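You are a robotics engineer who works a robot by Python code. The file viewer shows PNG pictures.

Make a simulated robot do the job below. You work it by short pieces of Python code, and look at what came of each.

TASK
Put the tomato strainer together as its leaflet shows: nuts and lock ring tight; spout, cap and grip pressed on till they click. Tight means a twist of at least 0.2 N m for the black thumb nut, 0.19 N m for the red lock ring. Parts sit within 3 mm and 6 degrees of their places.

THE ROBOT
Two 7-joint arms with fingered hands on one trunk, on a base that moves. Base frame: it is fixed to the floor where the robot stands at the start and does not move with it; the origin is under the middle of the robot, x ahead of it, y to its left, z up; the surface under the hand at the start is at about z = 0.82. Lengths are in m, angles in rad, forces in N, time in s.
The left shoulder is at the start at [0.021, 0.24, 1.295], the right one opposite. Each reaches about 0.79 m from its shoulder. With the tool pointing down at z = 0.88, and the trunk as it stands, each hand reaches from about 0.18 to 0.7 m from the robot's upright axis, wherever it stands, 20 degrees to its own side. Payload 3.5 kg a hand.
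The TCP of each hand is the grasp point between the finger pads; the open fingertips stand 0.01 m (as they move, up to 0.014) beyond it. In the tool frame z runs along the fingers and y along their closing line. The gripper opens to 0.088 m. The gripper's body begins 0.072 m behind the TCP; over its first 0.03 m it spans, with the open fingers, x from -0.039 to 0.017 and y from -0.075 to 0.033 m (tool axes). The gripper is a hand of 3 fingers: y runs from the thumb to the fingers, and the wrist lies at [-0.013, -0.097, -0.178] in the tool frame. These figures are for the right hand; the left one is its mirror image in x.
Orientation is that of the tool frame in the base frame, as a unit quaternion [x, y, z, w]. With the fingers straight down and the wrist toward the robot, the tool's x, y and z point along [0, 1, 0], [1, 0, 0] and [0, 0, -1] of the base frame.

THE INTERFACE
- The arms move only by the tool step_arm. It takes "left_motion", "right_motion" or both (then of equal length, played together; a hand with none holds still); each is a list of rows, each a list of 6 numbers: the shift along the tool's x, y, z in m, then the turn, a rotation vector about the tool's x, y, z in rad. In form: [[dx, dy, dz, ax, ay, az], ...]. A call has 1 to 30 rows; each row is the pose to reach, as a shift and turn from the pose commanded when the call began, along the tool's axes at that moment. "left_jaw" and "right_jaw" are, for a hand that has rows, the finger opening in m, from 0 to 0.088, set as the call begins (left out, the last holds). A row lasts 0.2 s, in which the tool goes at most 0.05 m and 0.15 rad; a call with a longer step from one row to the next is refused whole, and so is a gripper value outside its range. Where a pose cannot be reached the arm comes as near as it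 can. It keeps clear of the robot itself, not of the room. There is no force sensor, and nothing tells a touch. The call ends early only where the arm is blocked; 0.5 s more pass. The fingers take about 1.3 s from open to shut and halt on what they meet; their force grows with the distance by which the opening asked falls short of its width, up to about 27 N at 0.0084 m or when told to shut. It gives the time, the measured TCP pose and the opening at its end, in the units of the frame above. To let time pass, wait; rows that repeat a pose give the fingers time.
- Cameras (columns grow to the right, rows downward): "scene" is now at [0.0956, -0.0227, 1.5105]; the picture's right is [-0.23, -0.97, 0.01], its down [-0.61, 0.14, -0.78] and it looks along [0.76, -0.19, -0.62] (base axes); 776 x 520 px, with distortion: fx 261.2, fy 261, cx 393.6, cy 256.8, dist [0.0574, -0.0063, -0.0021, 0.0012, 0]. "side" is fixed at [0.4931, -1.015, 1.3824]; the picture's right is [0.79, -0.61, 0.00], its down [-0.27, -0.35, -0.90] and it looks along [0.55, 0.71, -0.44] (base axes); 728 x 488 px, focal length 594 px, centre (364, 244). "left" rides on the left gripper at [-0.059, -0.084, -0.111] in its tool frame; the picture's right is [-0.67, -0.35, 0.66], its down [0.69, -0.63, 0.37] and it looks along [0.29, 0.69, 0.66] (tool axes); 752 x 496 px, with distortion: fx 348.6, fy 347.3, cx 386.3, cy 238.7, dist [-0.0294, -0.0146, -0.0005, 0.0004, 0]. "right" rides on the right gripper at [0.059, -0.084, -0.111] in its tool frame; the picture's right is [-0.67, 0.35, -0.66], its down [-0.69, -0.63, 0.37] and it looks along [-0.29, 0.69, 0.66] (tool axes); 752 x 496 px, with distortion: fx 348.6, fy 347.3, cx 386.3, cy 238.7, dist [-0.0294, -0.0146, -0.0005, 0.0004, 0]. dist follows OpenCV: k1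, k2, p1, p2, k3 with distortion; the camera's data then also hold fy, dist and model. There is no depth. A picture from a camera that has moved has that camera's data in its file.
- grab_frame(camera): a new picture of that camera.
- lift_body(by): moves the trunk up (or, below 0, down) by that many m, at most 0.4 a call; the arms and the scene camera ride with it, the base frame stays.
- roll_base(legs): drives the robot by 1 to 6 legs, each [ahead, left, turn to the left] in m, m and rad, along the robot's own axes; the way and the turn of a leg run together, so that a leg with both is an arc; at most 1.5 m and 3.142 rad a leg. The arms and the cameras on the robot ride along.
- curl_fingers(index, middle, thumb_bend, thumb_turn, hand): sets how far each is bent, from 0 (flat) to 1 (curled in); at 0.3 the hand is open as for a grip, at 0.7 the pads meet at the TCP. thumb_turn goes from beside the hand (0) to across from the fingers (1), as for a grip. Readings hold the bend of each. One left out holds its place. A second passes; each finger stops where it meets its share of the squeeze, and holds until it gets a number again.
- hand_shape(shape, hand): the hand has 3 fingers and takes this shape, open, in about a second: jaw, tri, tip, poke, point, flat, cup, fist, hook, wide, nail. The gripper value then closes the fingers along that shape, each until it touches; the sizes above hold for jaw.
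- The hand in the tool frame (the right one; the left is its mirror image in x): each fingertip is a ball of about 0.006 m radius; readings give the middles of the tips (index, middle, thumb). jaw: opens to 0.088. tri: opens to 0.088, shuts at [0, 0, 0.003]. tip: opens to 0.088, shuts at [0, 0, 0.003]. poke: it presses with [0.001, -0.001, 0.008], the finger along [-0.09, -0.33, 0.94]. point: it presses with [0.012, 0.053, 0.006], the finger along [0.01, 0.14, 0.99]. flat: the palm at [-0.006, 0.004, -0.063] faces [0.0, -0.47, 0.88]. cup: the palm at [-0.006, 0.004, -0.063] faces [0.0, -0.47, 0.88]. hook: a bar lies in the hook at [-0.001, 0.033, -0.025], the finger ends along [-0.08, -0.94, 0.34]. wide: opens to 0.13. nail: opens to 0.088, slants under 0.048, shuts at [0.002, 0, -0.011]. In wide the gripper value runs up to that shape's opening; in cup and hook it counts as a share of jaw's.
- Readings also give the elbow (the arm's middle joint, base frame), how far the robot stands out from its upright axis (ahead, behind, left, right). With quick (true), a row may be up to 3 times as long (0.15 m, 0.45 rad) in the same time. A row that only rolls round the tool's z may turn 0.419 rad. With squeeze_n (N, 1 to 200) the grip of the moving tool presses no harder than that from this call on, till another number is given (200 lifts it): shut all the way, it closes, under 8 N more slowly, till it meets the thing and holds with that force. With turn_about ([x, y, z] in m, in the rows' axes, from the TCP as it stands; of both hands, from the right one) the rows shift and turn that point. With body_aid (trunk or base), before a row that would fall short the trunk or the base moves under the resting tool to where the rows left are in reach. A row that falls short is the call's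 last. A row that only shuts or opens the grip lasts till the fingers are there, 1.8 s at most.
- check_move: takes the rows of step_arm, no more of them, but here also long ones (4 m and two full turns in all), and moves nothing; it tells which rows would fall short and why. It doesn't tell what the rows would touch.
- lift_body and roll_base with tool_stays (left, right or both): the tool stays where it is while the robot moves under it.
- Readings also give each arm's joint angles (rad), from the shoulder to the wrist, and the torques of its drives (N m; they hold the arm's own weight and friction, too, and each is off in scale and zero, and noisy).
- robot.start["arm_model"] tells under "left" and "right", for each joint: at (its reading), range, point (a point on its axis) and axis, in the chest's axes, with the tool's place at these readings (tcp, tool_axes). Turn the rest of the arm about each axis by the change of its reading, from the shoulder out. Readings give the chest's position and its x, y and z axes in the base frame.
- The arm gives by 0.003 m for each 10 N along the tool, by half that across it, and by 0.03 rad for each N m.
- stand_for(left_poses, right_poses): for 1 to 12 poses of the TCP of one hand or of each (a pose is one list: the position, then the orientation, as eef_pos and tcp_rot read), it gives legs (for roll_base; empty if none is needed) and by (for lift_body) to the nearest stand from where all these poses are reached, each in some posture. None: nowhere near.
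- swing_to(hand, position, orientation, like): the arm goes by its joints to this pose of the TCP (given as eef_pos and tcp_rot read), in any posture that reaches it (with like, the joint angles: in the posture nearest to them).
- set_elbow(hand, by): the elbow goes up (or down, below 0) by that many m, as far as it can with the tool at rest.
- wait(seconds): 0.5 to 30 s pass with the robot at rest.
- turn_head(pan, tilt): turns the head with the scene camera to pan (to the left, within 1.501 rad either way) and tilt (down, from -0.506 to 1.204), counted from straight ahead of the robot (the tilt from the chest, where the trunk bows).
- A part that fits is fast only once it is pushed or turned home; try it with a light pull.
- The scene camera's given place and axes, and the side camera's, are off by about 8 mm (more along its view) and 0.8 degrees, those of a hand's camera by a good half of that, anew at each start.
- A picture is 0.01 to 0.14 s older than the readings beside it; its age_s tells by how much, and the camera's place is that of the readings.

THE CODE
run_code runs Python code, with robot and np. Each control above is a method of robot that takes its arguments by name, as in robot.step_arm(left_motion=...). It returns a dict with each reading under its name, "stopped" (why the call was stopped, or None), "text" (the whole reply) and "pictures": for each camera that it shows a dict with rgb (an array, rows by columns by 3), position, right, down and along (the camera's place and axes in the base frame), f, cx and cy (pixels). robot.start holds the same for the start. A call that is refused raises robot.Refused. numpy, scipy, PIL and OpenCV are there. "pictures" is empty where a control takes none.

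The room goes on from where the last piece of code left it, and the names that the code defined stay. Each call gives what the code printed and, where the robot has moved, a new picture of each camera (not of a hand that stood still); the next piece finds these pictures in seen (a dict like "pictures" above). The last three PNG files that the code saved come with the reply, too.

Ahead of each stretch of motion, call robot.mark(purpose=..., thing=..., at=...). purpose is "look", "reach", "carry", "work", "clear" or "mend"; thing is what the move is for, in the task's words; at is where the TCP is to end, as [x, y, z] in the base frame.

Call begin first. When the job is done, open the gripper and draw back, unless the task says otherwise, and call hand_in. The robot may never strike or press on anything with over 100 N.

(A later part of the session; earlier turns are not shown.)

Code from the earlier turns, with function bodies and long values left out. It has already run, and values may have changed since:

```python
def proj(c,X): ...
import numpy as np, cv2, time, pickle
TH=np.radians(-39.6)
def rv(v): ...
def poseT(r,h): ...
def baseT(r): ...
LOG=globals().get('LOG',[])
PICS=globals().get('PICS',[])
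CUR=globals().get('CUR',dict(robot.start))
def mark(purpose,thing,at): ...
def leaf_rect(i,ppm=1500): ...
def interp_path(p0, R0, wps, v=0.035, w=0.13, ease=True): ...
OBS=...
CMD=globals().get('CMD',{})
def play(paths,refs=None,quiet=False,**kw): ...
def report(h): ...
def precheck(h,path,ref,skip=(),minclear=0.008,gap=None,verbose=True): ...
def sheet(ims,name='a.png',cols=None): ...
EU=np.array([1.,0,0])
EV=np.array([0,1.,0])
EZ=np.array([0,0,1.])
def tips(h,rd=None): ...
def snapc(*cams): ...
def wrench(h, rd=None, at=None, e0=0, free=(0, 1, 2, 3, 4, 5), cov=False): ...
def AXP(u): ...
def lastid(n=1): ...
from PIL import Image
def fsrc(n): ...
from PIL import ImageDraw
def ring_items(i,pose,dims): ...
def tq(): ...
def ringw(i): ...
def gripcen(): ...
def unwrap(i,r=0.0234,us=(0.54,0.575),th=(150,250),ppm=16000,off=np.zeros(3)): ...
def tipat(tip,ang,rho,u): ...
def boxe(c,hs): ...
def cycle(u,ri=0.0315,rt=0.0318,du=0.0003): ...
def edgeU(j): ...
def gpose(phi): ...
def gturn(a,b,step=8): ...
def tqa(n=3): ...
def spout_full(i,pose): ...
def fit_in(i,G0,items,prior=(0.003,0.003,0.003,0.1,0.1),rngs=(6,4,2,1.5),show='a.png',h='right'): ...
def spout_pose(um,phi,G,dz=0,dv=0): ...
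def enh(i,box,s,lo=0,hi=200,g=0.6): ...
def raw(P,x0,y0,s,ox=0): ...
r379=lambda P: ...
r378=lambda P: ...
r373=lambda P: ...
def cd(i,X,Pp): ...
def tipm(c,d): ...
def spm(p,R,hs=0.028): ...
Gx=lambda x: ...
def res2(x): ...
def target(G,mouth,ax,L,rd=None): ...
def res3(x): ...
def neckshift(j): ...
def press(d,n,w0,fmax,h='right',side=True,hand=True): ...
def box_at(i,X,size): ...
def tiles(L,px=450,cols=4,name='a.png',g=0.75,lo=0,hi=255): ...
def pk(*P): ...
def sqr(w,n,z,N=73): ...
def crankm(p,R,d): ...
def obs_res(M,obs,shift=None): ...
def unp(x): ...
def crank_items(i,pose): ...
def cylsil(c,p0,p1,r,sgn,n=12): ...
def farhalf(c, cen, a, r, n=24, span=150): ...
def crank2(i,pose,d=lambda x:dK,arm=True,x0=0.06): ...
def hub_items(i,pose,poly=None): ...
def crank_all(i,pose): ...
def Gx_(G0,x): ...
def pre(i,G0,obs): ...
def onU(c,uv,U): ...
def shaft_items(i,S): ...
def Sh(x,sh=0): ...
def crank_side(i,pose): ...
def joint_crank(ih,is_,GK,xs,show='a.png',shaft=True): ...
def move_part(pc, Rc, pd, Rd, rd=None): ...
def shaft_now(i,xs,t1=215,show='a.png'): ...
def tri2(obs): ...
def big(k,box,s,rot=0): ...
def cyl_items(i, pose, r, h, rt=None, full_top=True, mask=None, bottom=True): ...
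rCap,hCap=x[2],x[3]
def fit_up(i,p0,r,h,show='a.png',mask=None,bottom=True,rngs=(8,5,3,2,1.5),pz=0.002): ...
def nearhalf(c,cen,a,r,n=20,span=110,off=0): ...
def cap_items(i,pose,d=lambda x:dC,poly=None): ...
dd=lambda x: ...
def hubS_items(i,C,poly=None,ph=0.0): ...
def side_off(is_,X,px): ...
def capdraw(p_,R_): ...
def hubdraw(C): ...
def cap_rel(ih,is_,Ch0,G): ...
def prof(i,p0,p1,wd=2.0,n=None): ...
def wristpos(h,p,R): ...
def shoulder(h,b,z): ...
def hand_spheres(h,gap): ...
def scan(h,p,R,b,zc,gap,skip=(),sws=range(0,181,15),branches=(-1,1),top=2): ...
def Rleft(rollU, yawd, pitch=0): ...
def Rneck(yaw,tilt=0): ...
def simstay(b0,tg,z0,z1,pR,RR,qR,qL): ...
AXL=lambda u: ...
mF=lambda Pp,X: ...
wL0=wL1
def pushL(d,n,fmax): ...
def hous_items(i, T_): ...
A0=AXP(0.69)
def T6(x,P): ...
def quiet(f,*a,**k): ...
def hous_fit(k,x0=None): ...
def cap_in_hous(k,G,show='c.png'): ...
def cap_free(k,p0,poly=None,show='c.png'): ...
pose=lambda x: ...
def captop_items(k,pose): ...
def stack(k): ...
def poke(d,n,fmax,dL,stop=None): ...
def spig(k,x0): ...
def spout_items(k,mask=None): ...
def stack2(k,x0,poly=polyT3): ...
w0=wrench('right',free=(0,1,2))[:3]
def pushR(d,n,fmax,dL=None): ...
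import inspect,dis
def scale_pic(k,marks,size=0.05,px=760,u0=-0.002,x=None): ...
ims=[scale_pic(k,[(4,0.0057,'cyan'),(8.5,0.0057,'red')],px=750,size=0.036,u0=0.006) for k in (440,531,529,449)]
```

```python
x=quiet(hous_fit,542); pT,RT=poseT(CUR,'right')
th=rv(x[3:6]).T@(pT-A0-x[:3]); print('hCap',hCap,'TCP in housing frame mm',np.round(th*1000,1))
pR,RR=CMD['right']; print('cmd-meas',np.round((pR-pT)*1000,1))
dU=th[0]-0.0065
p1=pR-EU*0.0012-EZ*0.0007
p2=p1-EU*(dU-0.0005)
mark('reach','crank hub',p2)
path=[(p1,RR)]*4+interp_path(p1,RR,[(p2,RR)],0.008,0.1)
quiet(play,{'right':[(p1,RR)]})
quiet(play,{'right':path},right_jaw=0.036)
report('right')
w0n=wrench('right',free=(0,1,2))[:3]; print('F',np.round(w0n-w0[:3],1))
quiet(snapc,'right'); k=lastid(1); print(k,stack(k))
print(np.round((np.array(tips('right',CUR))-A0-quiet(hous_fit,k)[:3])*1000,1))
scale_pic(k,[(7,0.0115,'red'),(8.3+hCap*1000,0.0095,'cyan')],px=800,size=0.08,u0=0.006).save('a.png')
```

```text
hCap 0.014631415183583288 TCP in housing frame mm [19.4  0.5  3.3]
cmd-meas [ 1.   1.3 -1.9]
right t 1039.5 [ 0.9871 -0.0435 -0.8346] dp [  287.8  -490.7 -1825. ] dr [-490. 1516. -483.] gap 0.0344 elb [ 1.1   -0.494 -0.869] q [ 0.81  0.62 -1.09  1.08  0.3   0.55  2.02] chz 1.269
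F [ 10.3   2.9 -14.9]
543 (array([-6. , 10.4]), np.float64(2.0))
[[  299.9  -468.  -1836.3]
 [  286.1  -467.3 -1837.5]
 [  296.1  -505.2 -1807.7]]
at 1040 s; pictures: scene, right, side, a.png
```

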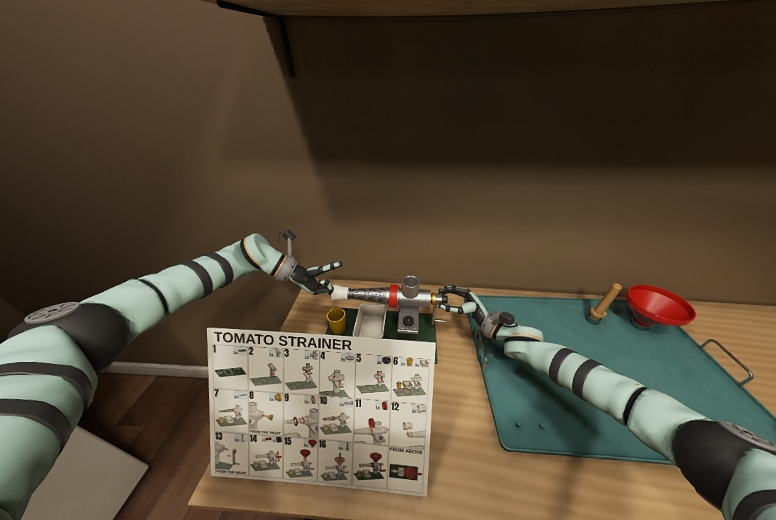

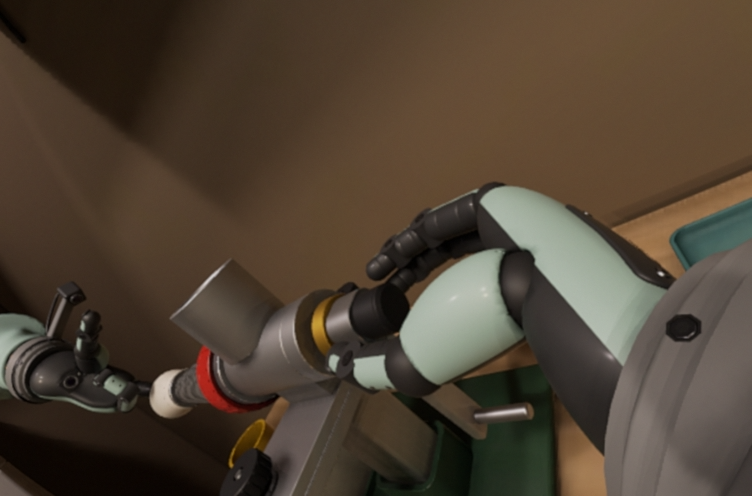

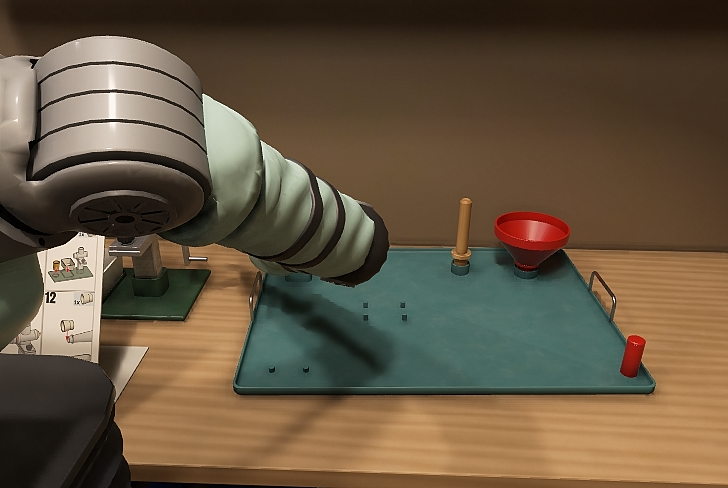

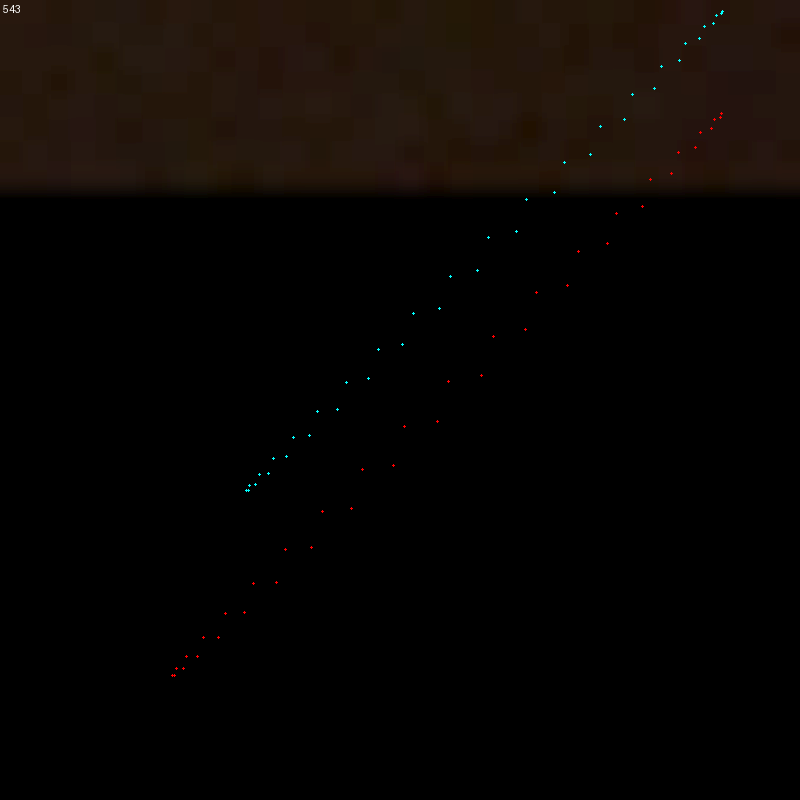

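```python
import types
def allnames(co):
    s=set()
    for ins in dis.get_instructions(co):
        if ins.opname=='LOAD_GLOBAL': s.add(ins.argval)
    for c_ in co.co_consts:
        if isinstance(c_,types.CodeType): s|=allnames(c_)
    return s
USED={}
for n_,f_ in list(globals().items()):
    if isinstance(f_,types.FunctionType) and f_.__globals__ is globals():
        for g_ in allnames(f_.__code__):
            if g_ in globals() and not callable(globals()[g_]) and not isinstance(globals()[g_],types.ModuleType): USED.setdefault(g_,[]).append(n_)
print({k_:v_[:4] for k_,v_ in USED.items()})
for n_ in ('toB','toT','poseT','set_frame','setT'):
    if n_ in globals(): print(fsrc(n_))
```

```text
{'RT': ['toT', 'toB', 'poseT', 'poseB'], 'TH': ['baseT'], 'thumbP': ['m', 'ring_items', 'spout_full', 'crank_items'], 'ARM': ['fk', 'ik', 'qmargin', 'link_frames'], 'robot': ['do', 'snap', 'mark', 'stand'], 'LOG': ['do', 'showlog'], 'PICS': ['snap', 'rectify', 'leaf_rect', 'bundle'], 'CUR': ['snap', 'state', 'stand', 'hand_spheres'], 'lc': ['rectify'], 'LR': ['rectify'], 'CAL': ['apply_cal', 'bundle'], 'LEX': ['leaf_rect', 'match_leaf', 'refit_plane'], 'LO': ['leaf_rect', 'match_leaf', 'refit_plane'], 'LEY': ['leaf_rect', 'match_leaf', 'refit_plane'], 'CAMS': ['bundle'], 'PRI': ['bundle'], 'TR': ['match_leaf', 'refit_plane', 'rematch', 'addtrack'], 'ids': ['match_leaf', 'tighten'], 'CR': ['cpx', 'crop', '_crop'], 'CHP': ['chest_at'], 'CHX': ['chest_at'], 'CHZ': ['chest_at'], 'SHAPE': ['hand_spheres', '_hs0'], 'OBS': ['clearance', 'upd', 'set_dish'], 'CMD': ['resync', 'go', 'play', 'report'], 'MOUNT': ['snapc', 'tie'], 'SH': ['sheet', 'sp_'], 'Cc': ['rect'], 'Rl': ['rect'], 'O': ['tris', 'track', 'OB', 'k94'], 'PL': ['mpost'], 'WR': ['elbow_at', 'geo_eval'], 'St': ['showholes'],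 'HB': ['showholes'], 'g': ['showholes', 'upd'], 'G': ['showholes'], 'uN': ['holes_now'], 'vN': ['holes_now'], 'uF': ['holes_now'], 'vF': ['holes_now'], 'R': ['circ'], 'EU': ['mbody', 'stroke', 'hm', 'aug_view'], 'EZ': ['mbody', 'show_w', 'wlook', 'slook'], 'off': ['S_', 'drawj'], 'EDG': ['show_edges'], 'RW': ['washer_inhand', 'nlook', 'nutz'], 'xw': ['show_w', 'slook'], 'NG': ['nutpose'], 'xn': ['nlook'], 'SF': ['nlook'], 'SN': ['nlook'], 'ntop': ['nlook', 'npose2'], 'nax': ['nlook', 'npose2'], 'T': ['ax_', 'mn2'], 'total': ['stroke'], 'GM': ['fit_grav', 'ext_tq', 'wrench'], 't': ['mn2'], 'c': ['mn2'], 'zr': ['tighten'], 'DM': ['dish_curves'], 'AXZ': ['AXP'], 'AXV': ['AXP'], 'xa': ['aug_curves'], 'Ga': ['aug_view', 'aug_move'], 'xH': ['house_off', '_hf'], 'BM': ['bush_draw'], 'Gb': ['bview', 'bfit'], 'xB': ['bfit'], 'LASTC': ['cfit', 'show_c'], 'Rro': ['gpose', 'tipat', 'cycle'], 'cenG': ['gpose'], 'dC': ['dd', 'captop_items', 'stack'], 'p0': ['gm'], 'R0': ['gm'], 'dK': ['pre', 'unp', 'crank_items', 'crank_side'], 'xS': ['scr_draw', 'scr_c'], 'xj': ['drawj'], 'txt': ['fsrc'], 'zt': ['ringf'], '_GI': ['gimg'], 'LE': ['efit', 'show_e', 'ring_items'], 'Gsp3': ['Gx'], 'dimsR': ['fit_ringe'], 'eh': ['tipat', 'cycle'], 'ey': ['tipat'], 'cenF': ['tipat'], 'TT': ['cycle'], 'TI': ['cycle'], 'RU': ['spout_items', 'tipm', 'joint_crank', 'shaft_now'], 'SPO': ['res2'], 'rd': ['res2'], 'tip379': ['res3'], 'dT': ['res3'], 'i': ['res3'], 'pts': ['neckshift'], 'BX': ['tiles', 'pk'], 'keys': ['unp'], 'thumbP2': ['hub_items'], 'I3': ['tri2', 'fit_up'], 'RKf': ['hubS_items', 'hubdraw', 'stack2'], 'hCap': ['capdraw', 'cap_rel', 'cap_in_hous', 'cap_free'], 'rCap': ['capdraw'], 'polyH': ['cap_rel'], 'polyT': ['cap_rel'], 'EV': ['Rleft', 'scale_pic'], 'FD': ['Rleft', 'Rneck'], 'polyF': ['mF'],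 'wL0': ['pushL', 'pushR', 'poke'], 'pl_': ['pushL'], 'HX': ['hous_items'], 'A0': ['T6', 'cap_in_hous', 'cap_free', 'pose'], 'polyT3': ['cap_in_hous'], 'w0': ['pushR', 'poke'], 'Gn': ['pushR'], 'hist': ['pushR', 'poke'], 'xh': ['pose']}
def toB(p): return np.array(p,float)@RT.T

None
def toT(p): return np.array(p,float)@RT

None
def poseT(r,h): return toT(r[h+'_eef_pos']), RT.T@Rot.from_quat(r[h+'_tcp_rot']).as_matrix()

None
at 1040 s; pictures: none, as the robot has not moved
```

```python
print(TH, fsrc('baseT'))
RTbad=RT.copy()
cand=[np.array([[np.cos(a),-np.sin(a),0],[np.sin(a),np.cos(a),0],[0,0,1]]) for a in (TH,-TH,np.radians(TH),-np.radians(TH))]
for C_ in cand: print(np.round(np.array(PICS[541]['rd']['left_eef_pos'])@C_,4))
print(fsrc('snap'),fsrc('apply_cal'),fsrc('tie'),fsrc('do'))
```

```text
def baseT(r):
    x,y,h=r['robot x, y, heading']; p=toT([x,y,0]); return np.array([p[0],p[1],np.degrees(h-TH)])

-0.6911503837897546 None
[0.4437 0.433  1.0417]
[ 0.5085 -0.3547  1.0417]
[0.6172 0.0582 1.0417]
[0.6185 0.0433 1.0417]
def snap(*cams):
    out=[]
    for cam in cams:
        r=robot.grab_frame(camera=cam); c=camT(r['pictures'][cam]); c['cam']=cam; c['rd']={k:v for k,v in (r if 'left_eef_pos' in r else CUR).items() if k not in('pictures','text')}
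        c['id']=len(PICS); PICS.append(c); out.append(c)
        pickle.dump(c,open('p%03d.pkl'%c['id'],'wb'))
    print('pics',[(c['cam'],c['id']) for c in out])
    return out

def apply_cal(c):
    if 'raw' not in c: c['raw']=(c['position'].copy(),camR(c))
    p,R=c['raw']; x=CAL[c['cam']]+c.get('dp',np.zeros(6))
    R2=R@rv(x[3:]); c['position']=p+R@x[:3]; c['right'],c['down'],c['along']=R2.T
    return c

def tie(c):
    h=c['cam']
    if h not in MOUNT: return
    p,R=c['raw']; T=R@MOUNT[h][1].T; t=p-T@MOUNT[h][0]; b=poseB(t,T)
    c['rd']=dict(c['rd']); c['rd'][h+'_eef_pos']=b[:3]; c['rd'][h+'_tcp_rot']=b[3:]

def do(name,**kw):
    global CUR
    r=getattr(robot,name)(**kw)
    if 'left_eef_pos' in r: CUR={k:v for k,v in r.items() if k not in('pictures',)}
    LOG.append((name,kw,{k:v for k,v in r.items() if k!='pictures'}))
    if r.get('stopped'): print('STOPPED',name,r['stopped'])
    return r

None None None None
at 1040 s; pictures: none, as the robot has not moved
```

```python
RT=cand[0].copy(); RT_SAVE=RT.copy()
report('right')
print('F',np.round(wrench('right',free=(0,1,2))[:3]-w0[:3],1))
quiet(snapc,'right'); k=lastid(1); print(k,stack(k))
xk=quiet(hous_fit,k); print(np.round(xk*1000,1))
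print(np.round((np.array(tips('right',CUR))-A0-xk[:3])*1000,1))
scale_pic(k,[(7,0.0115,'red'),(8.3+hCap*1000,0.0095,'cyan')],px=800,size=0.08,u0=0.006).save('a.png')
```

```text
right t 1039.5 [0.6994 0.4456 0.9928] dp [ 0.  -1.5  2.4] dr [ 3. -4.  1.] gap 0.0344 elb [0.99  0.098 1.104] q [ 0.81  0.62 -1.09  1.08  0.3   0.55  2.02] chz 1.269
F [-0.7  0.1 -0.3]
544 (array([-6.5,  8.4]), np.float64(0.9))
[ 0.9  0.5  0.5  0.6 -0.2  1.5]
[[  5.5  22.6   6.4]
 [  6.   23.9  -7.4]
 [  4.  -24.3   2.2]]
at 1040 s; pictures: a.png
```

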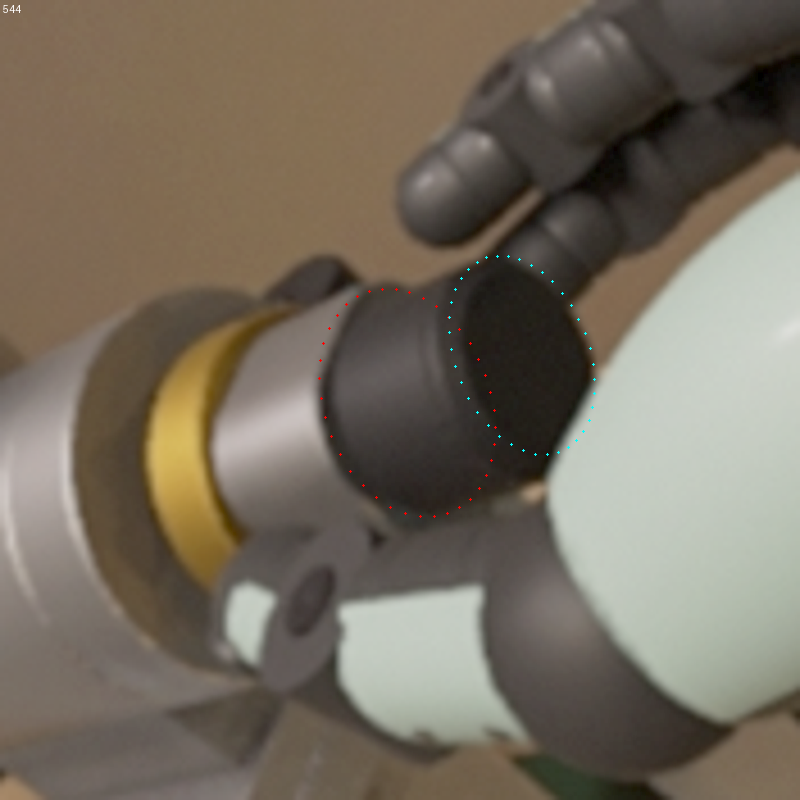

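```python
pR,RR=CMD['right']; p2=pR-EU*0.004
mark('reach','crank hub',p2)
quiet(play,{'right':[(pR-EU*0.002,RR),(p2,RR),(p2,RR),(p2,RR),(p2,RR)]},right_jaw=0.0,squeeze_n=6)
report('right')
print('F',np.round(wrench('right',free=(0,1,2))[:3]-w0[:3],1),'FL',np.round(wrench('left',free=(0,1,2))[:3]-wL0[:3],1))
quiet(snapc,'right'); k=lastid(1); print(k,stack(k))
xk=quiet(hous_fit,k); print(np.round(xk*1000,1))
print(np.round((np.array(tips('right',CUR))-A0-xk[:3])*1000,1)); print(np.round(np.array(tips('left',CUR))*1000,1))
scale_pic(k,[(7,0.0115,'red'),(8.3+hCap*1000,0.0085,'cyan')],px=800,size=0.08,u0=0.006).save('a.png')
```

```text
right t 1041.0 [0.6976 0.4457 0.9913] dp [ 2.3 -1.5  1. ] dr [ 3. -4.  2.] gap 0.018 elb [0.986 0.103 1.102] q [ 0.81  0.61 -1.09  1.07  0.3   0.55  2.01] chz 1.269
F [-0.8  0.2 -0.6] FL [ 2.1 -0.2  0.2]
545 (array([-6.7,  8.6]), np.float64(3.2))
[ 3.2  0.6 -0.5  1.3 -0.4  2.4]
[[  2.   14.6   6.5]
 [  2.2  14.8  -6.9]
 [  1.4 -17.5   0.8]]
[[ 442.9  444.5  987.1]
 [ 395.8  422.6 1046.5]
 [ 445.5  447.4 1089.3]]
at 1041 s; pictures: scene, right, side, a.png
```

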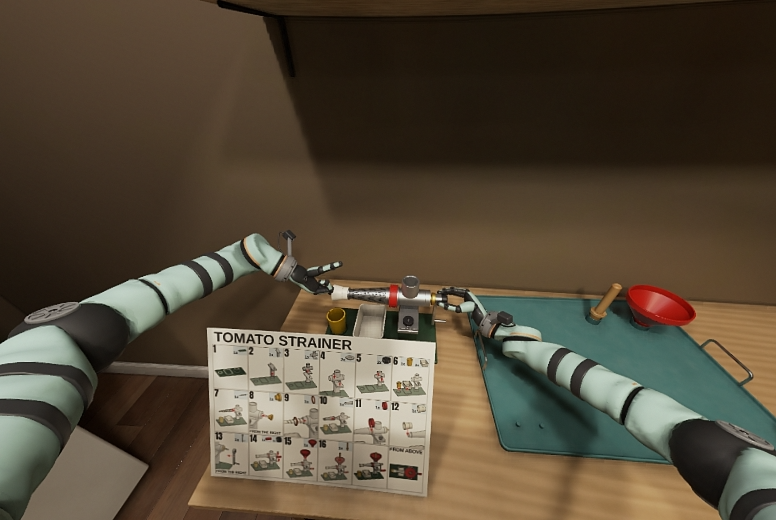

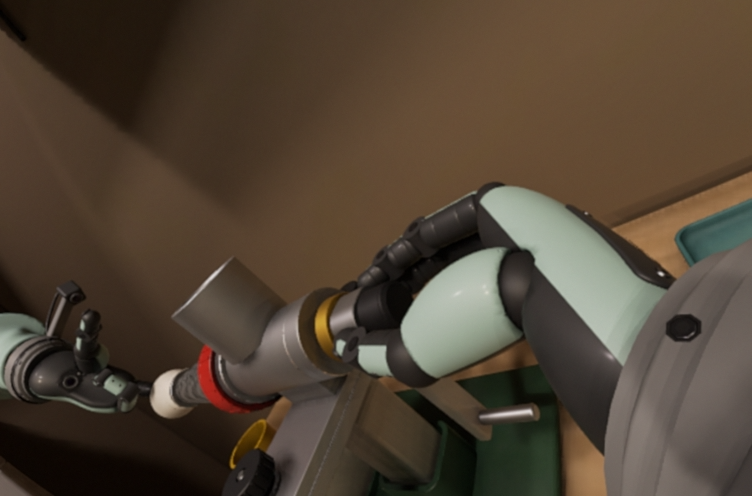

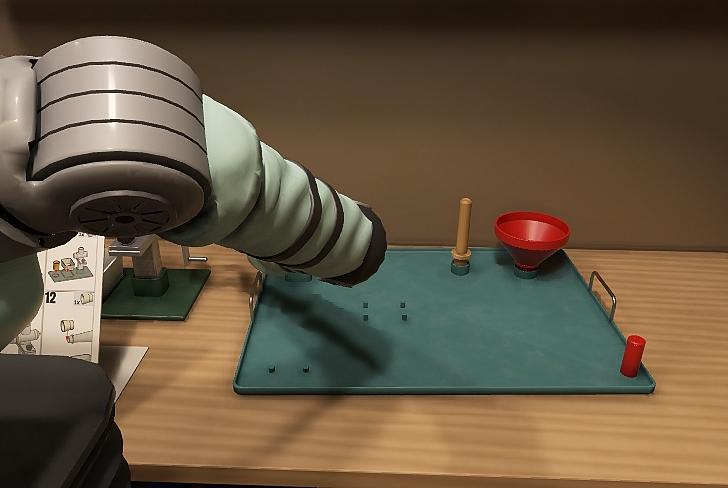

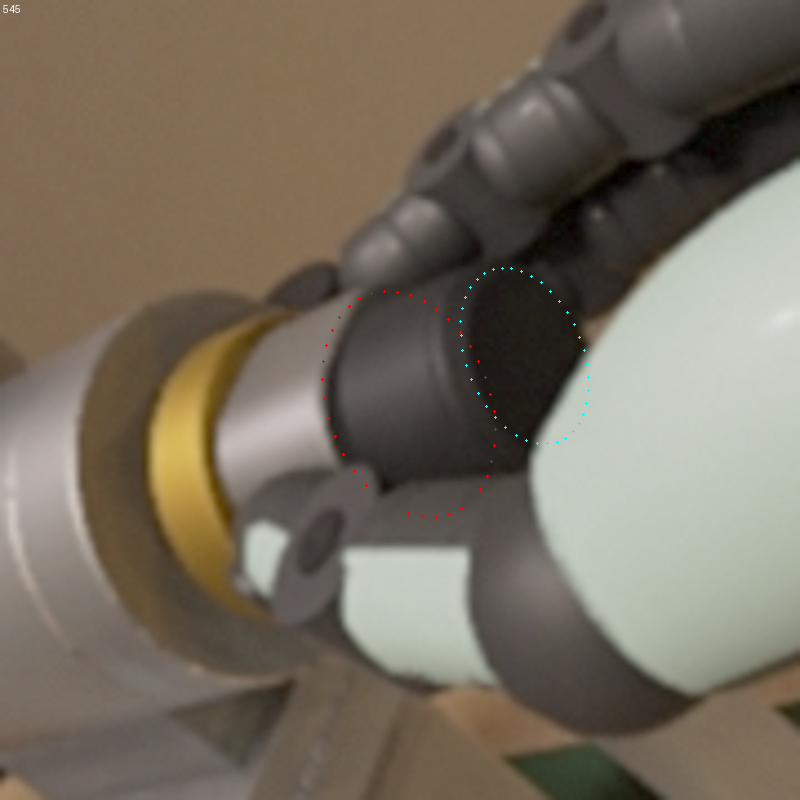

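```python
mark('work','crank and bushing',poseT(CUR,'right')[0]-EU*0.005)
def hubstep(dR,dL):
    pR,RR=CMD['right']; pL,RL_=CMD['left']
    pth={'right':[(pR+dR,RR)]}
    if dL is not None: pth['left']=[(pL+dL,RL_)]
    quiet(play,pth)
    F=wrench('right',free=(0,1,2))[:3]-w0[:3]; FL=wrench('left',free=(0,1,2))[:3]-wL0[:3]
    quiet(snapc,'right'); k=lastid(1)
    print(k,'F',np.round(F,1),'FL',np.round(FL,1),stack(k)[0],'hous',np.round(quiet(hous_fit,k)[0]*1000,1))
    return k
ks=[hubstep(-EU*0.0023,-EU*0.0023),hubstep(-EU*0.002,None)]
sheet([scale_pic(k,[(2.7,0.0115,'red'),(6.1+hCap*1000,0.0085,'cyan'),(-11.1,0.0155,'blue')],px=750,size=0.06,u0=0.002) for k in ks],'a.png',2)
```

```text
546 F [-1.6  0.1 -0.2] FL [0.4 0.2 0.5] [-8.8  8.6] hous 2.0
547 F [-2.9 -0.  -0.1] FL [1.4 0.3 0.4] [-9.1  8.5] hous 1.4
at 1042 s; pictures: scene, side, a.png
```

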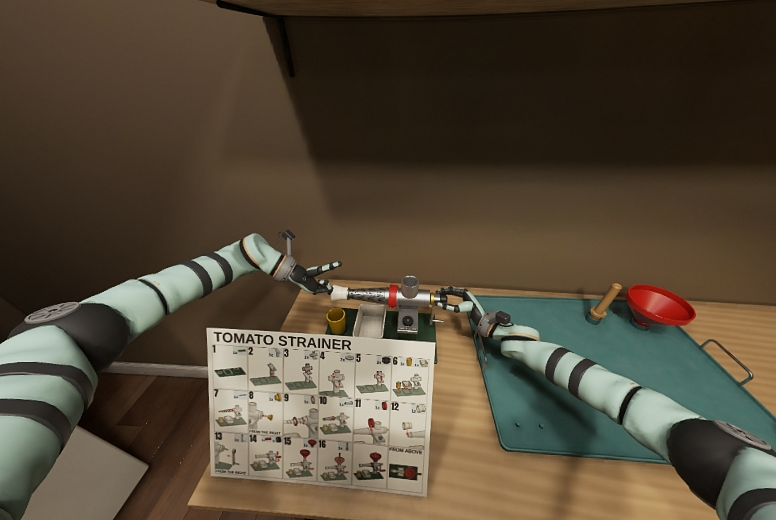

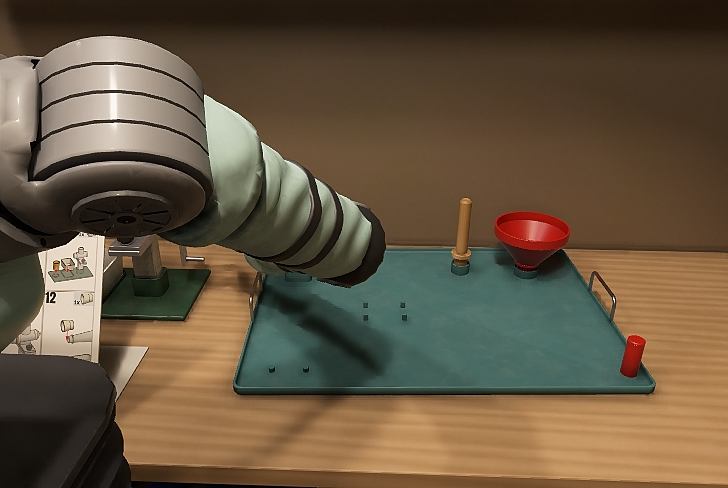

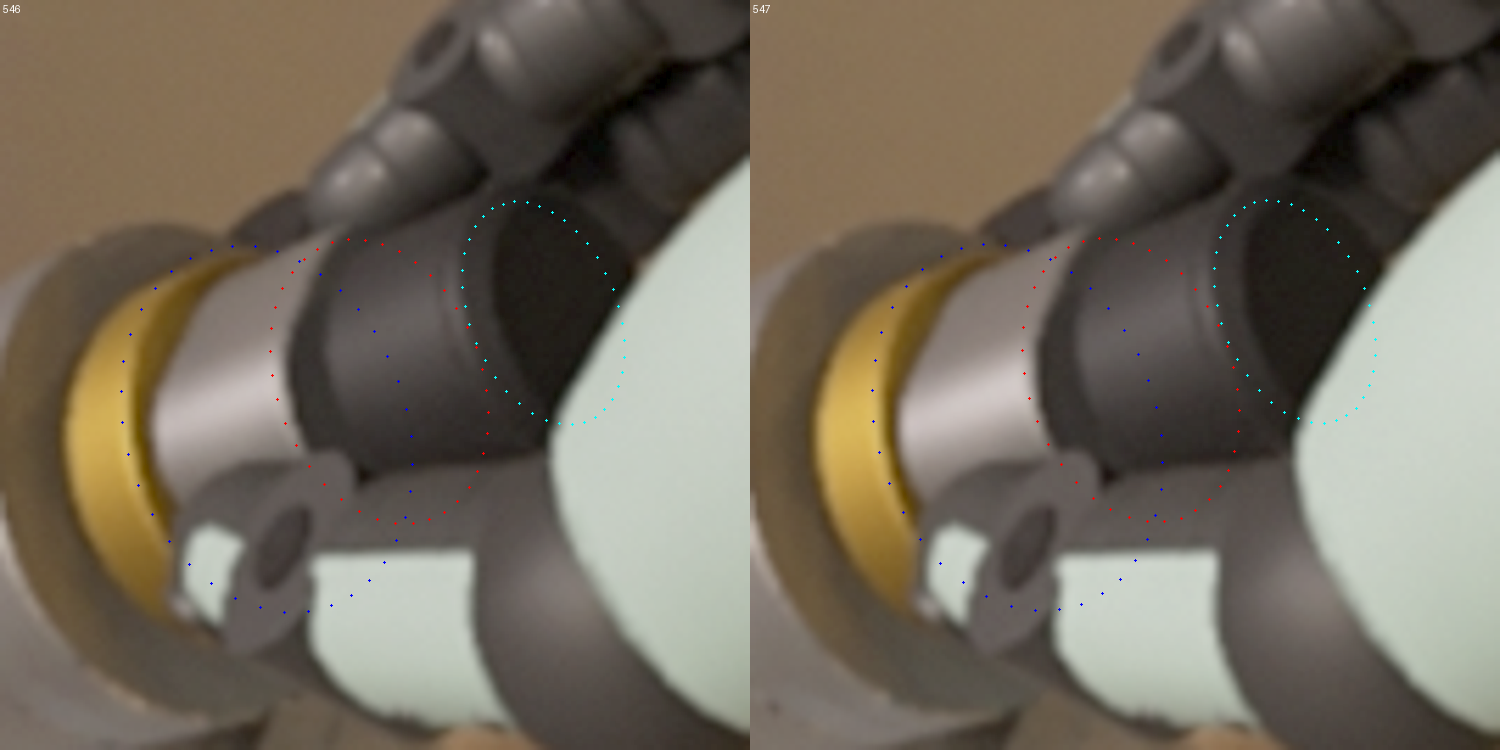

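```python
pR,RR=CMD['right']; pL,RL_=CMD['left']
mark('clear','spout',pL-EU*0.05)
pl=interp_path(pL,RL_,[(pL-EU*0.05,RL_)],0.012,0.1); n_=len(pl); print(n_)
pr=[(pR-EU*0.002*min(1,(j+1)/3),RR) for j in range(n_)]
precheck('left',pl,CMD['left'],('spout','screen','hous','auger'),0.008,None)
quiet(play,{'left':pl,'right':pr})
print('F',np.round(wrench('right',free=(0,1,2))[:3]-w0[:3],1),'FL',np.round(wrench('left',free=(0,1,2))[:3]-wL0[:3],1))
quiet(snapc,'right'); k=lastid(1); print(k,stack(k),np.round(quiet(hous_fit,k)*1000,1))
scale_pic(k,[(2.7,0.0115,'red'),(6.1+hCap*1000,0.0085,'cyan'),(-11.1,0.0155,'blue')],px=750,size=0.06,u0=0.002).save('a.png')
```

```text
6
left n 6 err 0.0000 margin j4 0.81 | q [ 1.08  0.93 -1.15  0.84 -1.11  1.53 -2.12] elb [0.21  0.133 1.209] | scrD/finger 1 leaflet/fore 42 scrC/finger 47 scrB/finger 82
Traceback (most recent call last):
  File "code555", line 5, in <module>
    precheck('left',pl,CMD['left'],('spout','screen','hous','auger'),0.008,None)
    ~~~~~~~~^^^^^^^^^^^^^^^^^^^^^^^^^^^^^^^^^^^^^^^^^^^^^^^^^^^^^^^^^^^^^^^^^^^^
Unsafe: left scrD/finger 1 leaflet/fore 42 scrC/finger 47
at 1042 s; pictures: none, as the robot has not moved
```

```python
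quiet(play,{'left':pl,'right':pr})
print('F',np.round(wrench('right',free=(0,1,2))[:3]-w0[:3],1),'FL',np.round(wrench('left',free=(0,1,2))[:3]-wL0[:3],1))
quiet(snapc,'right'); k=lastid(1); print(k,stack(k),np.round(quiet(hous_fit,k)*1000,1))
scale_pic(k,[(2.7,0.0115,'red'),(6.1+hCap*1000,0.0085,'cyan'),(-11.1,0.0155,'blue')],px=750,size=0.06,u0=0.002).save('a.png')
```

```text
F [-2.2 -0.5 -0.9] FL [ 0.2  0.6 -0.2]
548 (array([-10.8,   8.7]), np.float64(0.2)) [ 0.2  0.5 -0.7  1.8 -1.2  3.2]
at 1044 s; pictures: scene, left, side, a.png
```

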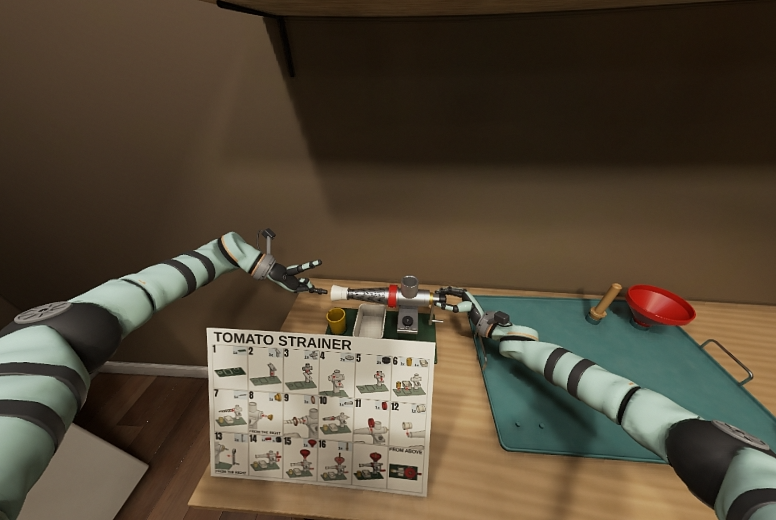

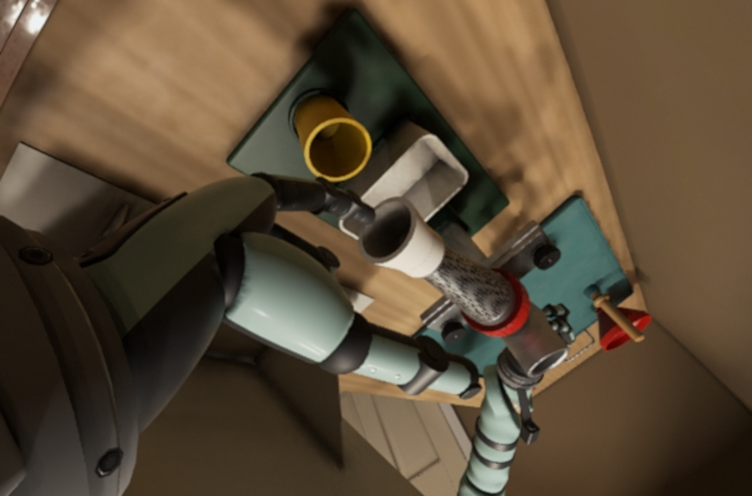

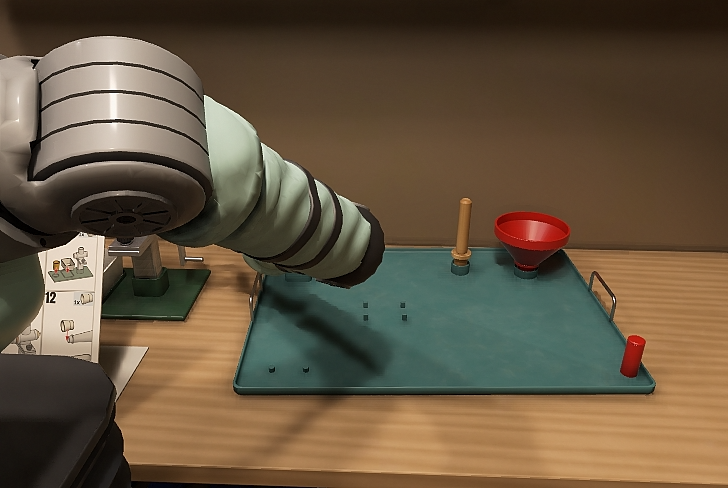

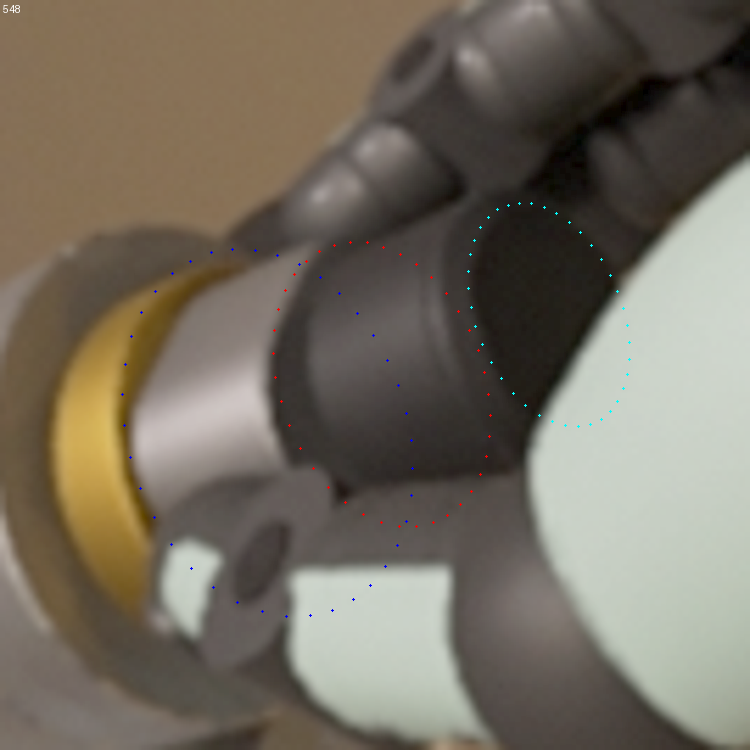

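```python
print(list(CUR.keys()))
last=None
for j,(nm,kw_,r_) in enumerate(LOG):
    kq=[k_ for k_ in r_ if k_.startswith('left') and 'joint' in k_ and 'torq' not in k_]
    if not kq: continue
    q_=np.array(r_[kq[0]])
    if last is None or np.abs(q_-last).max()>0.3:
        print(j,nm,np.round(q_,2),np.round(poseT(r_,'left')[0],3),np.round(baseT(r_),3)); last=q_
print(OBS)
print(fsrc('scan'),fsrc('posture'),fsrc('chest_at'),fsrc('roll'),fsrc('down'),fsrc('hand_spheres'),fsrc('body_spheres'))
```

```text
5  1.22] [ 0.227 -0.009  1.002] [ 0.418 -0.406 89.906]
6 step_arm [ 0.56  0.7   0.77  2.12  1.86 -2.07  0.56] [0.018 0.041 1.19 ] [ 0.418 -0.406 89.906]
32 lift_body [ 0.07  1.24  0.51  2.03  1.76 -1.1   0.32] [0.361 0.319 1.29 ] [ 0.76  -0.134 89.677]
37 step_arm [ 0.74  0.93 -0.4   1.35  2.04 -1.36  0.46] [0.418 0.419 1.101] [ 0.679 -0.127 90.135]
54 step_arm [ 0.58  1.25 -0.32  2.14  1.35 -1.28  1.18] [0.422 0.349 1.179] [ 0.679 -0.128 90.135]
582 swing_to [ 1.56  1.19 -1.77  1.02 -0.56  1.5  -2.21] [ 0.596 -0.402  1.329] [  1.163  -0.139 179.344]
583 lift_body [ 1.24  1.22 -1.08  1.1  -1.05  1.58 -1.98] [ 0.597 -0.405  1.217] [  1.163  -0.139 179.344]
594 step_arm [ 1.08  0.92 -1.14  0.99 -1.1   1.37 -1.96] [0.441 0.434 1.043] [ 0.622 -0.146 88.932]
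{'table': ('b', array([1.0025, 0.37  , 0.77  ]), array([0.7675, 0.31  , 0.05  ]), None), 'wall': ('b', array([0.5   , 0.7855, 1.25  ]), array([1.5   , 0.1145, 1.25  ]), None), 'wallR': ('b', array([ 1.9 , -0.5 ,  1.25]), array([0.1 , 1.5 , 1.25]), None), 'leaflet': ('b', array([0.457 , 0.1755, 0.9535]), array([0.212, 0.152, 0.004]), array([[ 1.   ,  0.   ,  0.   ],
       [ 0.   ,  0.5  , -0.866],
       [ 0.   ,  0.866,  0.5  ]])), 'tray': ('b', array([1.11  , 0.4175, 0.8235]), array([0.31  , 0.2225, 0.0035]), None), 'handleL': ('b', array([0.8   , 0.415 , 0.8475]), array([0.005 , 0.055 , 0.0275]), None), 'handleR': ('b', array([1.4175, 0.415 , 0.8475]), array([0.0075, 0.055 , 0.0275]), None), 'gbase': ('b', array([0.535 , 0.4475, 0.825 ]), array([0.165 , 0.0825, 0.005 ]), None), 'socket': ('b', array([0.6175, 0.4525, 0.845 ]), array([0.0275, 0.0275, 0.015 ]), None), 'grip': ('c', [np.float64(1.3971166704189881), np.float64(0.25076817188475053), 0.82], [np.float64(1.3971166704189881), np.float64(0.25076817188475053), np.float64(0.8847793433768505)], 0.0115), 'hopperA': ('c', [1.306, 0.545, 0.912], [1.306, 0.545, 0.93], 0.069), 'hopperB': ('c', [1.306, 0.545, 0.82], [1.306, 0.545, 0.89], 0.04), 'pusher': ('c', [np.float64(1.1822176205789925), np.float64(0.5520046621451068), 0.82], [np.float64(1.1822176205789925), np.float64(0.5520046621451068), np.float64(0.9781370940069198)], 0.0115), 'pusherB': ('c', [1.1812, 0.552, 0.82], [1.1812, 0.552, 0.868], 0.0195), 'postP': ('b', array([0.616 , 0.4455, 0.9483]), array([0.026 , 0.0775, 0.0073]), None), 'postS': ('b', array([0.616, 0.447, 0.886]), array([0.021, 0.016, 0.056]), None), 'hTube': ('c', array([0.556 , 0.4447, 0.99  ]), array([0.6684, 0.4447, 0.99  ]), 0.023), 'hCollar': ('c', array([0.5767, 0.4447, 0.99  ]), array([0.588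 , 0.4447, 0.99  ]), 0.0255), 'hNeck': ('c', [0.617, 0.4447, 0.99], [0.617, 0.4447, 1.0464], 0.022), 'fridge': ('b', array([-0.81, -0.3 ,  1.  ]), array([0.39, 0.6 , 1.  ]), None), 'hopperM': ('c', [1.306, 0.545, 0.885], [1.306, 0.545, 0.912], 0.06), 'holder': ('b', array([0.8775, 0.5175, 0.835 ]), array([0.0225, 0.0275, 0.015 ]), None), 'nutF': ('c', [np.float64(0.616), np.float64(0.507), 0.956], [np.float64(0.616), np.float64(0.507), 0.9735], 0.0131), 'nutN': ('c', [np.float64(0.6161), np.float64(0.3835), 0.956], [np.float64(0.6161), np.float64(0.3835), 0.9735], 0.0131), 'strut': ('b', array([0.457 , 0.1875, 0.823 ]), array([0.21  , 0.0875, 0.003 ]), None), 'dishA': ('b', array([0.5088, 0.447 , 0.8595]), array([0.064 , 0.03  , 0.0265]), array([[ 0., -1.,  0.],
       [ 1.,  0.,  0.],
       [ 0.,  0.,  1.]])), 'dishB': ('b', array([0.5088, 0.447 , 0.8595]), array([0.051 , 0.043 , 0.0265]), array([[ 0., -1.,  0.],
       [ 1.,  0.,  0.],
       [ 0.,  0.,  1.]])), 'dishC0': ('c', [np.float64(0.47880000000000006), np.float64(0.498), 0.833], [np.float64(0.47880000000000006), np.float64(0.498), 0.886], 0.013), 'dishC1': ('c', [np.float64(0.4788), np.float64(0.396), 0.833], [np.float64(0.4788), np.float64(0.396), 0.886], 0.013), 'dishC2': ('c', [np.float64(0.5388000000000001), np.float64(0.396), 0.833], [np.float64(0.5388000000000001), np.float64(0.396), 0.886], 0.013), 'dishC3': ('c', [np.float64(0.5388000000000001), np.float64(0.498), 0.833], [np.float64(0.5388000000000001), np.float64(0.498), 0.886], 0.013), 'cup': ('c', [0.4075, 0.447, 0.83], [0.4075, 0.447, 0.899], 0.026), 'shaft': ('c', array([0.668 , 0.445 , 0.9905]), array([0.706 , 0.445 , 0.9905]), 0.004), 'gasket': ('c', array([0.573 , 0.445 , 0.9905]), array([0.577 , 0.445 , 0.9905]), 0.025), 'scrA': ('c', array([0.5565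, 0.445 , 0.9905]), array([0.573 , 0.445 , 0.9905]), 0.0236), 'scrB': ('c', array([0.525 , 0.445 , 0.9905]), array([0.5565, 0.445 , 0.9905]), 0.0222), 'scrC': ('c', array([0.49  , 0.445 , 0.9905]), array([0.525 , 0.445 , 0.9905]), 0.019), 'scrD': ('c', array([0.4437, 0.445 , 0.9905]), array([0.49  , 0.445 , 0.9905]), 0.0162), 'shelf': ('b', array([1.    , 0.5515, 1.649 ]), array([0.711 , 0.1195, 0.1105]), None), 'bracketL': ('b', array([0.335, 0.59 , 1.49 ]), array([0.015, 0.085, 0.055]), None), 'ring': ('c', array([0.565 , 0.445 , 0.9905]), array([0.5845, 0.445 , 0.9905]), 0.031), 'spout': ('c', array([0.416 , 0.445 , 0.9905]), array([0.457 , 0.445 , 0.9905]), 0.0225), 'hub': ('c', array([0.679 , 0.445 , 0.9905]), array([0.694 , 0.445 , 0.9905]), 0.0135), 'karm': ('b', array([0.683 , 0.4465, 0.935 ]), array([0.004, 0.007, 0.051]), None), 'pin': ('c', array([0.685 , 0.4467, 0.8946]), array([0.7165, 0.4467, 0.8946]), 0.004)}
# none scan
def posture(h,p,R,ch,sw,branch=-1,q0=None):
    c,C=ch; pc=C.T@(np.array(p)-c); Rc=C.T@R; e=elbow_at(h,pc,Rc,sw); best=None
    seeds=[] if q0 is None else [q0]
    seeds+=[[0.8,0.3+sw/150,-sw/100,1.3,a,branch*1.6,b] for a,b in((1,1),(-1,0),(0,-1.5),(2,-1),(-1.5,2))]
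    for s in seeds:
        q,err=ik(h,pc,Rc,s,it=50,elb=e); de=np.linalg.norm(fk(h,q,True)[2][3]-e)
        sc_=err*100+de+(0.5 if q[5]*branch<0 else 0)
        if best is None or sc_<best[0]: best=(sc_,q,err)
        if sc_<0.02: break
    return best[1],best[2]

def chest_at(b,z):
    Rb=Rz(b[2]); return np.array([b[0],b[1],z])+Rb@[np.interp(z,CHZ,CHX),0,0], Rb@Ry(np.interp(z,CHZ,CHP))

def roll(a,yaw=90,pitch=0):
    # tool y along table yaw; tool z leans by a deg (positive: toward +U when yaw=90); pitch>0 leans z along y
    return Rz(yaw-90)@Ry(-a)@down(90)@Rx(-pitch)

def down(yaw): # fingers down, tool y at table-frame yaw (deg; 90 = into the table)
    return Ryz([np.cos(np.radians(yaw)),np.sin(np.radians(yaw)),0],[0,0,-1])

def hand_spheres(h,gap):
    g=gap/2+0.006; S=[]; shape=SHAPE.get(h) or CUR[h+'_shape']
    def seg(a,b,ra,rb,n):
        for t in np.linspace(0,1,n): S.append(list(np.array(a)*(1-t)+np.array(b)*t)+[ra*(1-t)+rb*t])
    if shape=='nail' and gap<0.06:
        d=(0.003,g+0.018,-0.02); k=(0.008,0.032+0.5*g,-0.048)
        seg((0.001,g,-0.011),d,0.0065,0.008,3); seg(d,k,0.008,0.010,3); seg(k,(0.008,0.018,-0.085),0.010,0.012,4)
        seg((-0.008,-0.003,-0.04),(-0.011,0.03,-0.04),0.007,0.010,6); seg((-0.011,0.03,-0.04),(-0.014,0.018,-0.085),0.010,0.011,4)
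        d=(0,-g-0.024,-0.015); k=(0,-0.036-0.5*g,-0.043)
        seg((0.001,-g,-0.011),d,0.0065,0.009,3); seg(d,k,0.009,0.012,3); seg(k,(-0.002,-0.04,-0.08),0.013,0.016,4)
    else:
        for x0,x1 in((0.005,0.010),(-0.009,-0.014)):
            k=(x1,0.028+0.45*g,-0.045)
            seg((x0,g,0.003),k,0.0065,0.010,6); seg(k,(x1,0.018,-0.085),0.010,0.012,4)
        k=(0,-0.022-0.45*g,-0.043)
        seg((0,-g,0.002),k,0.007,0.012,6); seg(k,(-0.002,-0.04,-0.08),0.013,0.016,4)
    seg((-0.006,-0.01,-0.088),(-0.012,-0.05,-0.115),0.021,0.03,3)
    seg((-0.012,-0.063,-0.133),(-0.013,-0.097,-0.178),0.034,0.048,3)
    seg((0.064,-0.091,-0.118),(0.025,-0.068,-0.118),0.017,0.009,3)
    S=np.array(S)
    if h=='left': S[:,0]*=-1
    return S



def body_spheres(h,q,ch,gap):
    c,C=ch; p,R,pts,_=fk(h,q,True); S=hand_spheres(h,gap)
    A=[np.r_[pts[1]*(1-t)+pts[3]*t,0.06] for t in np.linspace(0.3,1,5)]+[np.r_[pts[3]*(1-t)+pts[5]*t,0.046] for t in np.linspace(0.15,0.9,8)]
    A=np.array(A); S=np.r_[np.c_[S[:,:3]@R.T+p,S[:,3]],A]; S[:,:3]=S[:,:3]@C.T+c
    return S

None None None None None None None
at 1044 s; pictures: none, as the robot has not moved
```

```python
import glob,os
print(sorted([f for f in glob.glob('*.png')]))
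print(fsrc('leaf_rect'),fsrc('rectify'))
L=[]
X=np.array([0.457,0.14,0.89])
for i_,c_ in enumerate(PICS):
    d_=np.linalg.norm(c_['position']-X); 
    if (X-c_['position'])@c_['along']>0.05:
        u_=proj(c_,X)
        if 0<u_[0]<c_['rgb'].shape[1] and 0<u_[1]<c_['rgb'].shape[0] and c_['position'][1]<0.1: L.append((round(d_/c_['f']*1000,2),i_,c_['cam']))
print(sorted(L)[:12])
```

```text
['a.png', 'b.png', 'c.png']
# none leaf_rect
# none rectify
None None
[(np.float64(0.81), 13, 'right'), (np.float64(0.88), 15, 'right'), (np.float64(0.96), 12, 'left'), (np.float64(1.02), 10, 'right'), (np.float64(1.09), 14, 'left'), (np.float64(1.1), 16, 'right'), (np.float64(1.14), 9, 'left'), (np.float64(1.33), 7, 'right'), (np.float64(1.84), 6, 'left'), (np.float64(2.3), 19, 'scene'), (np.float64(2.3), 28, 'scene'), (np.float64(2.3), 32, 'scene')]
at 1044 s; pictures: none, as the robot has not moved
```

```python
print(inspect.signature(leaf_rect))
sheet([Image.fromarray(PICS[i_]['rgb']) for i_ in (13,15,12,14)],'a.png',2)
```

```text
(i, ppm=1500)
at 1044 s; pictures: a.png
```

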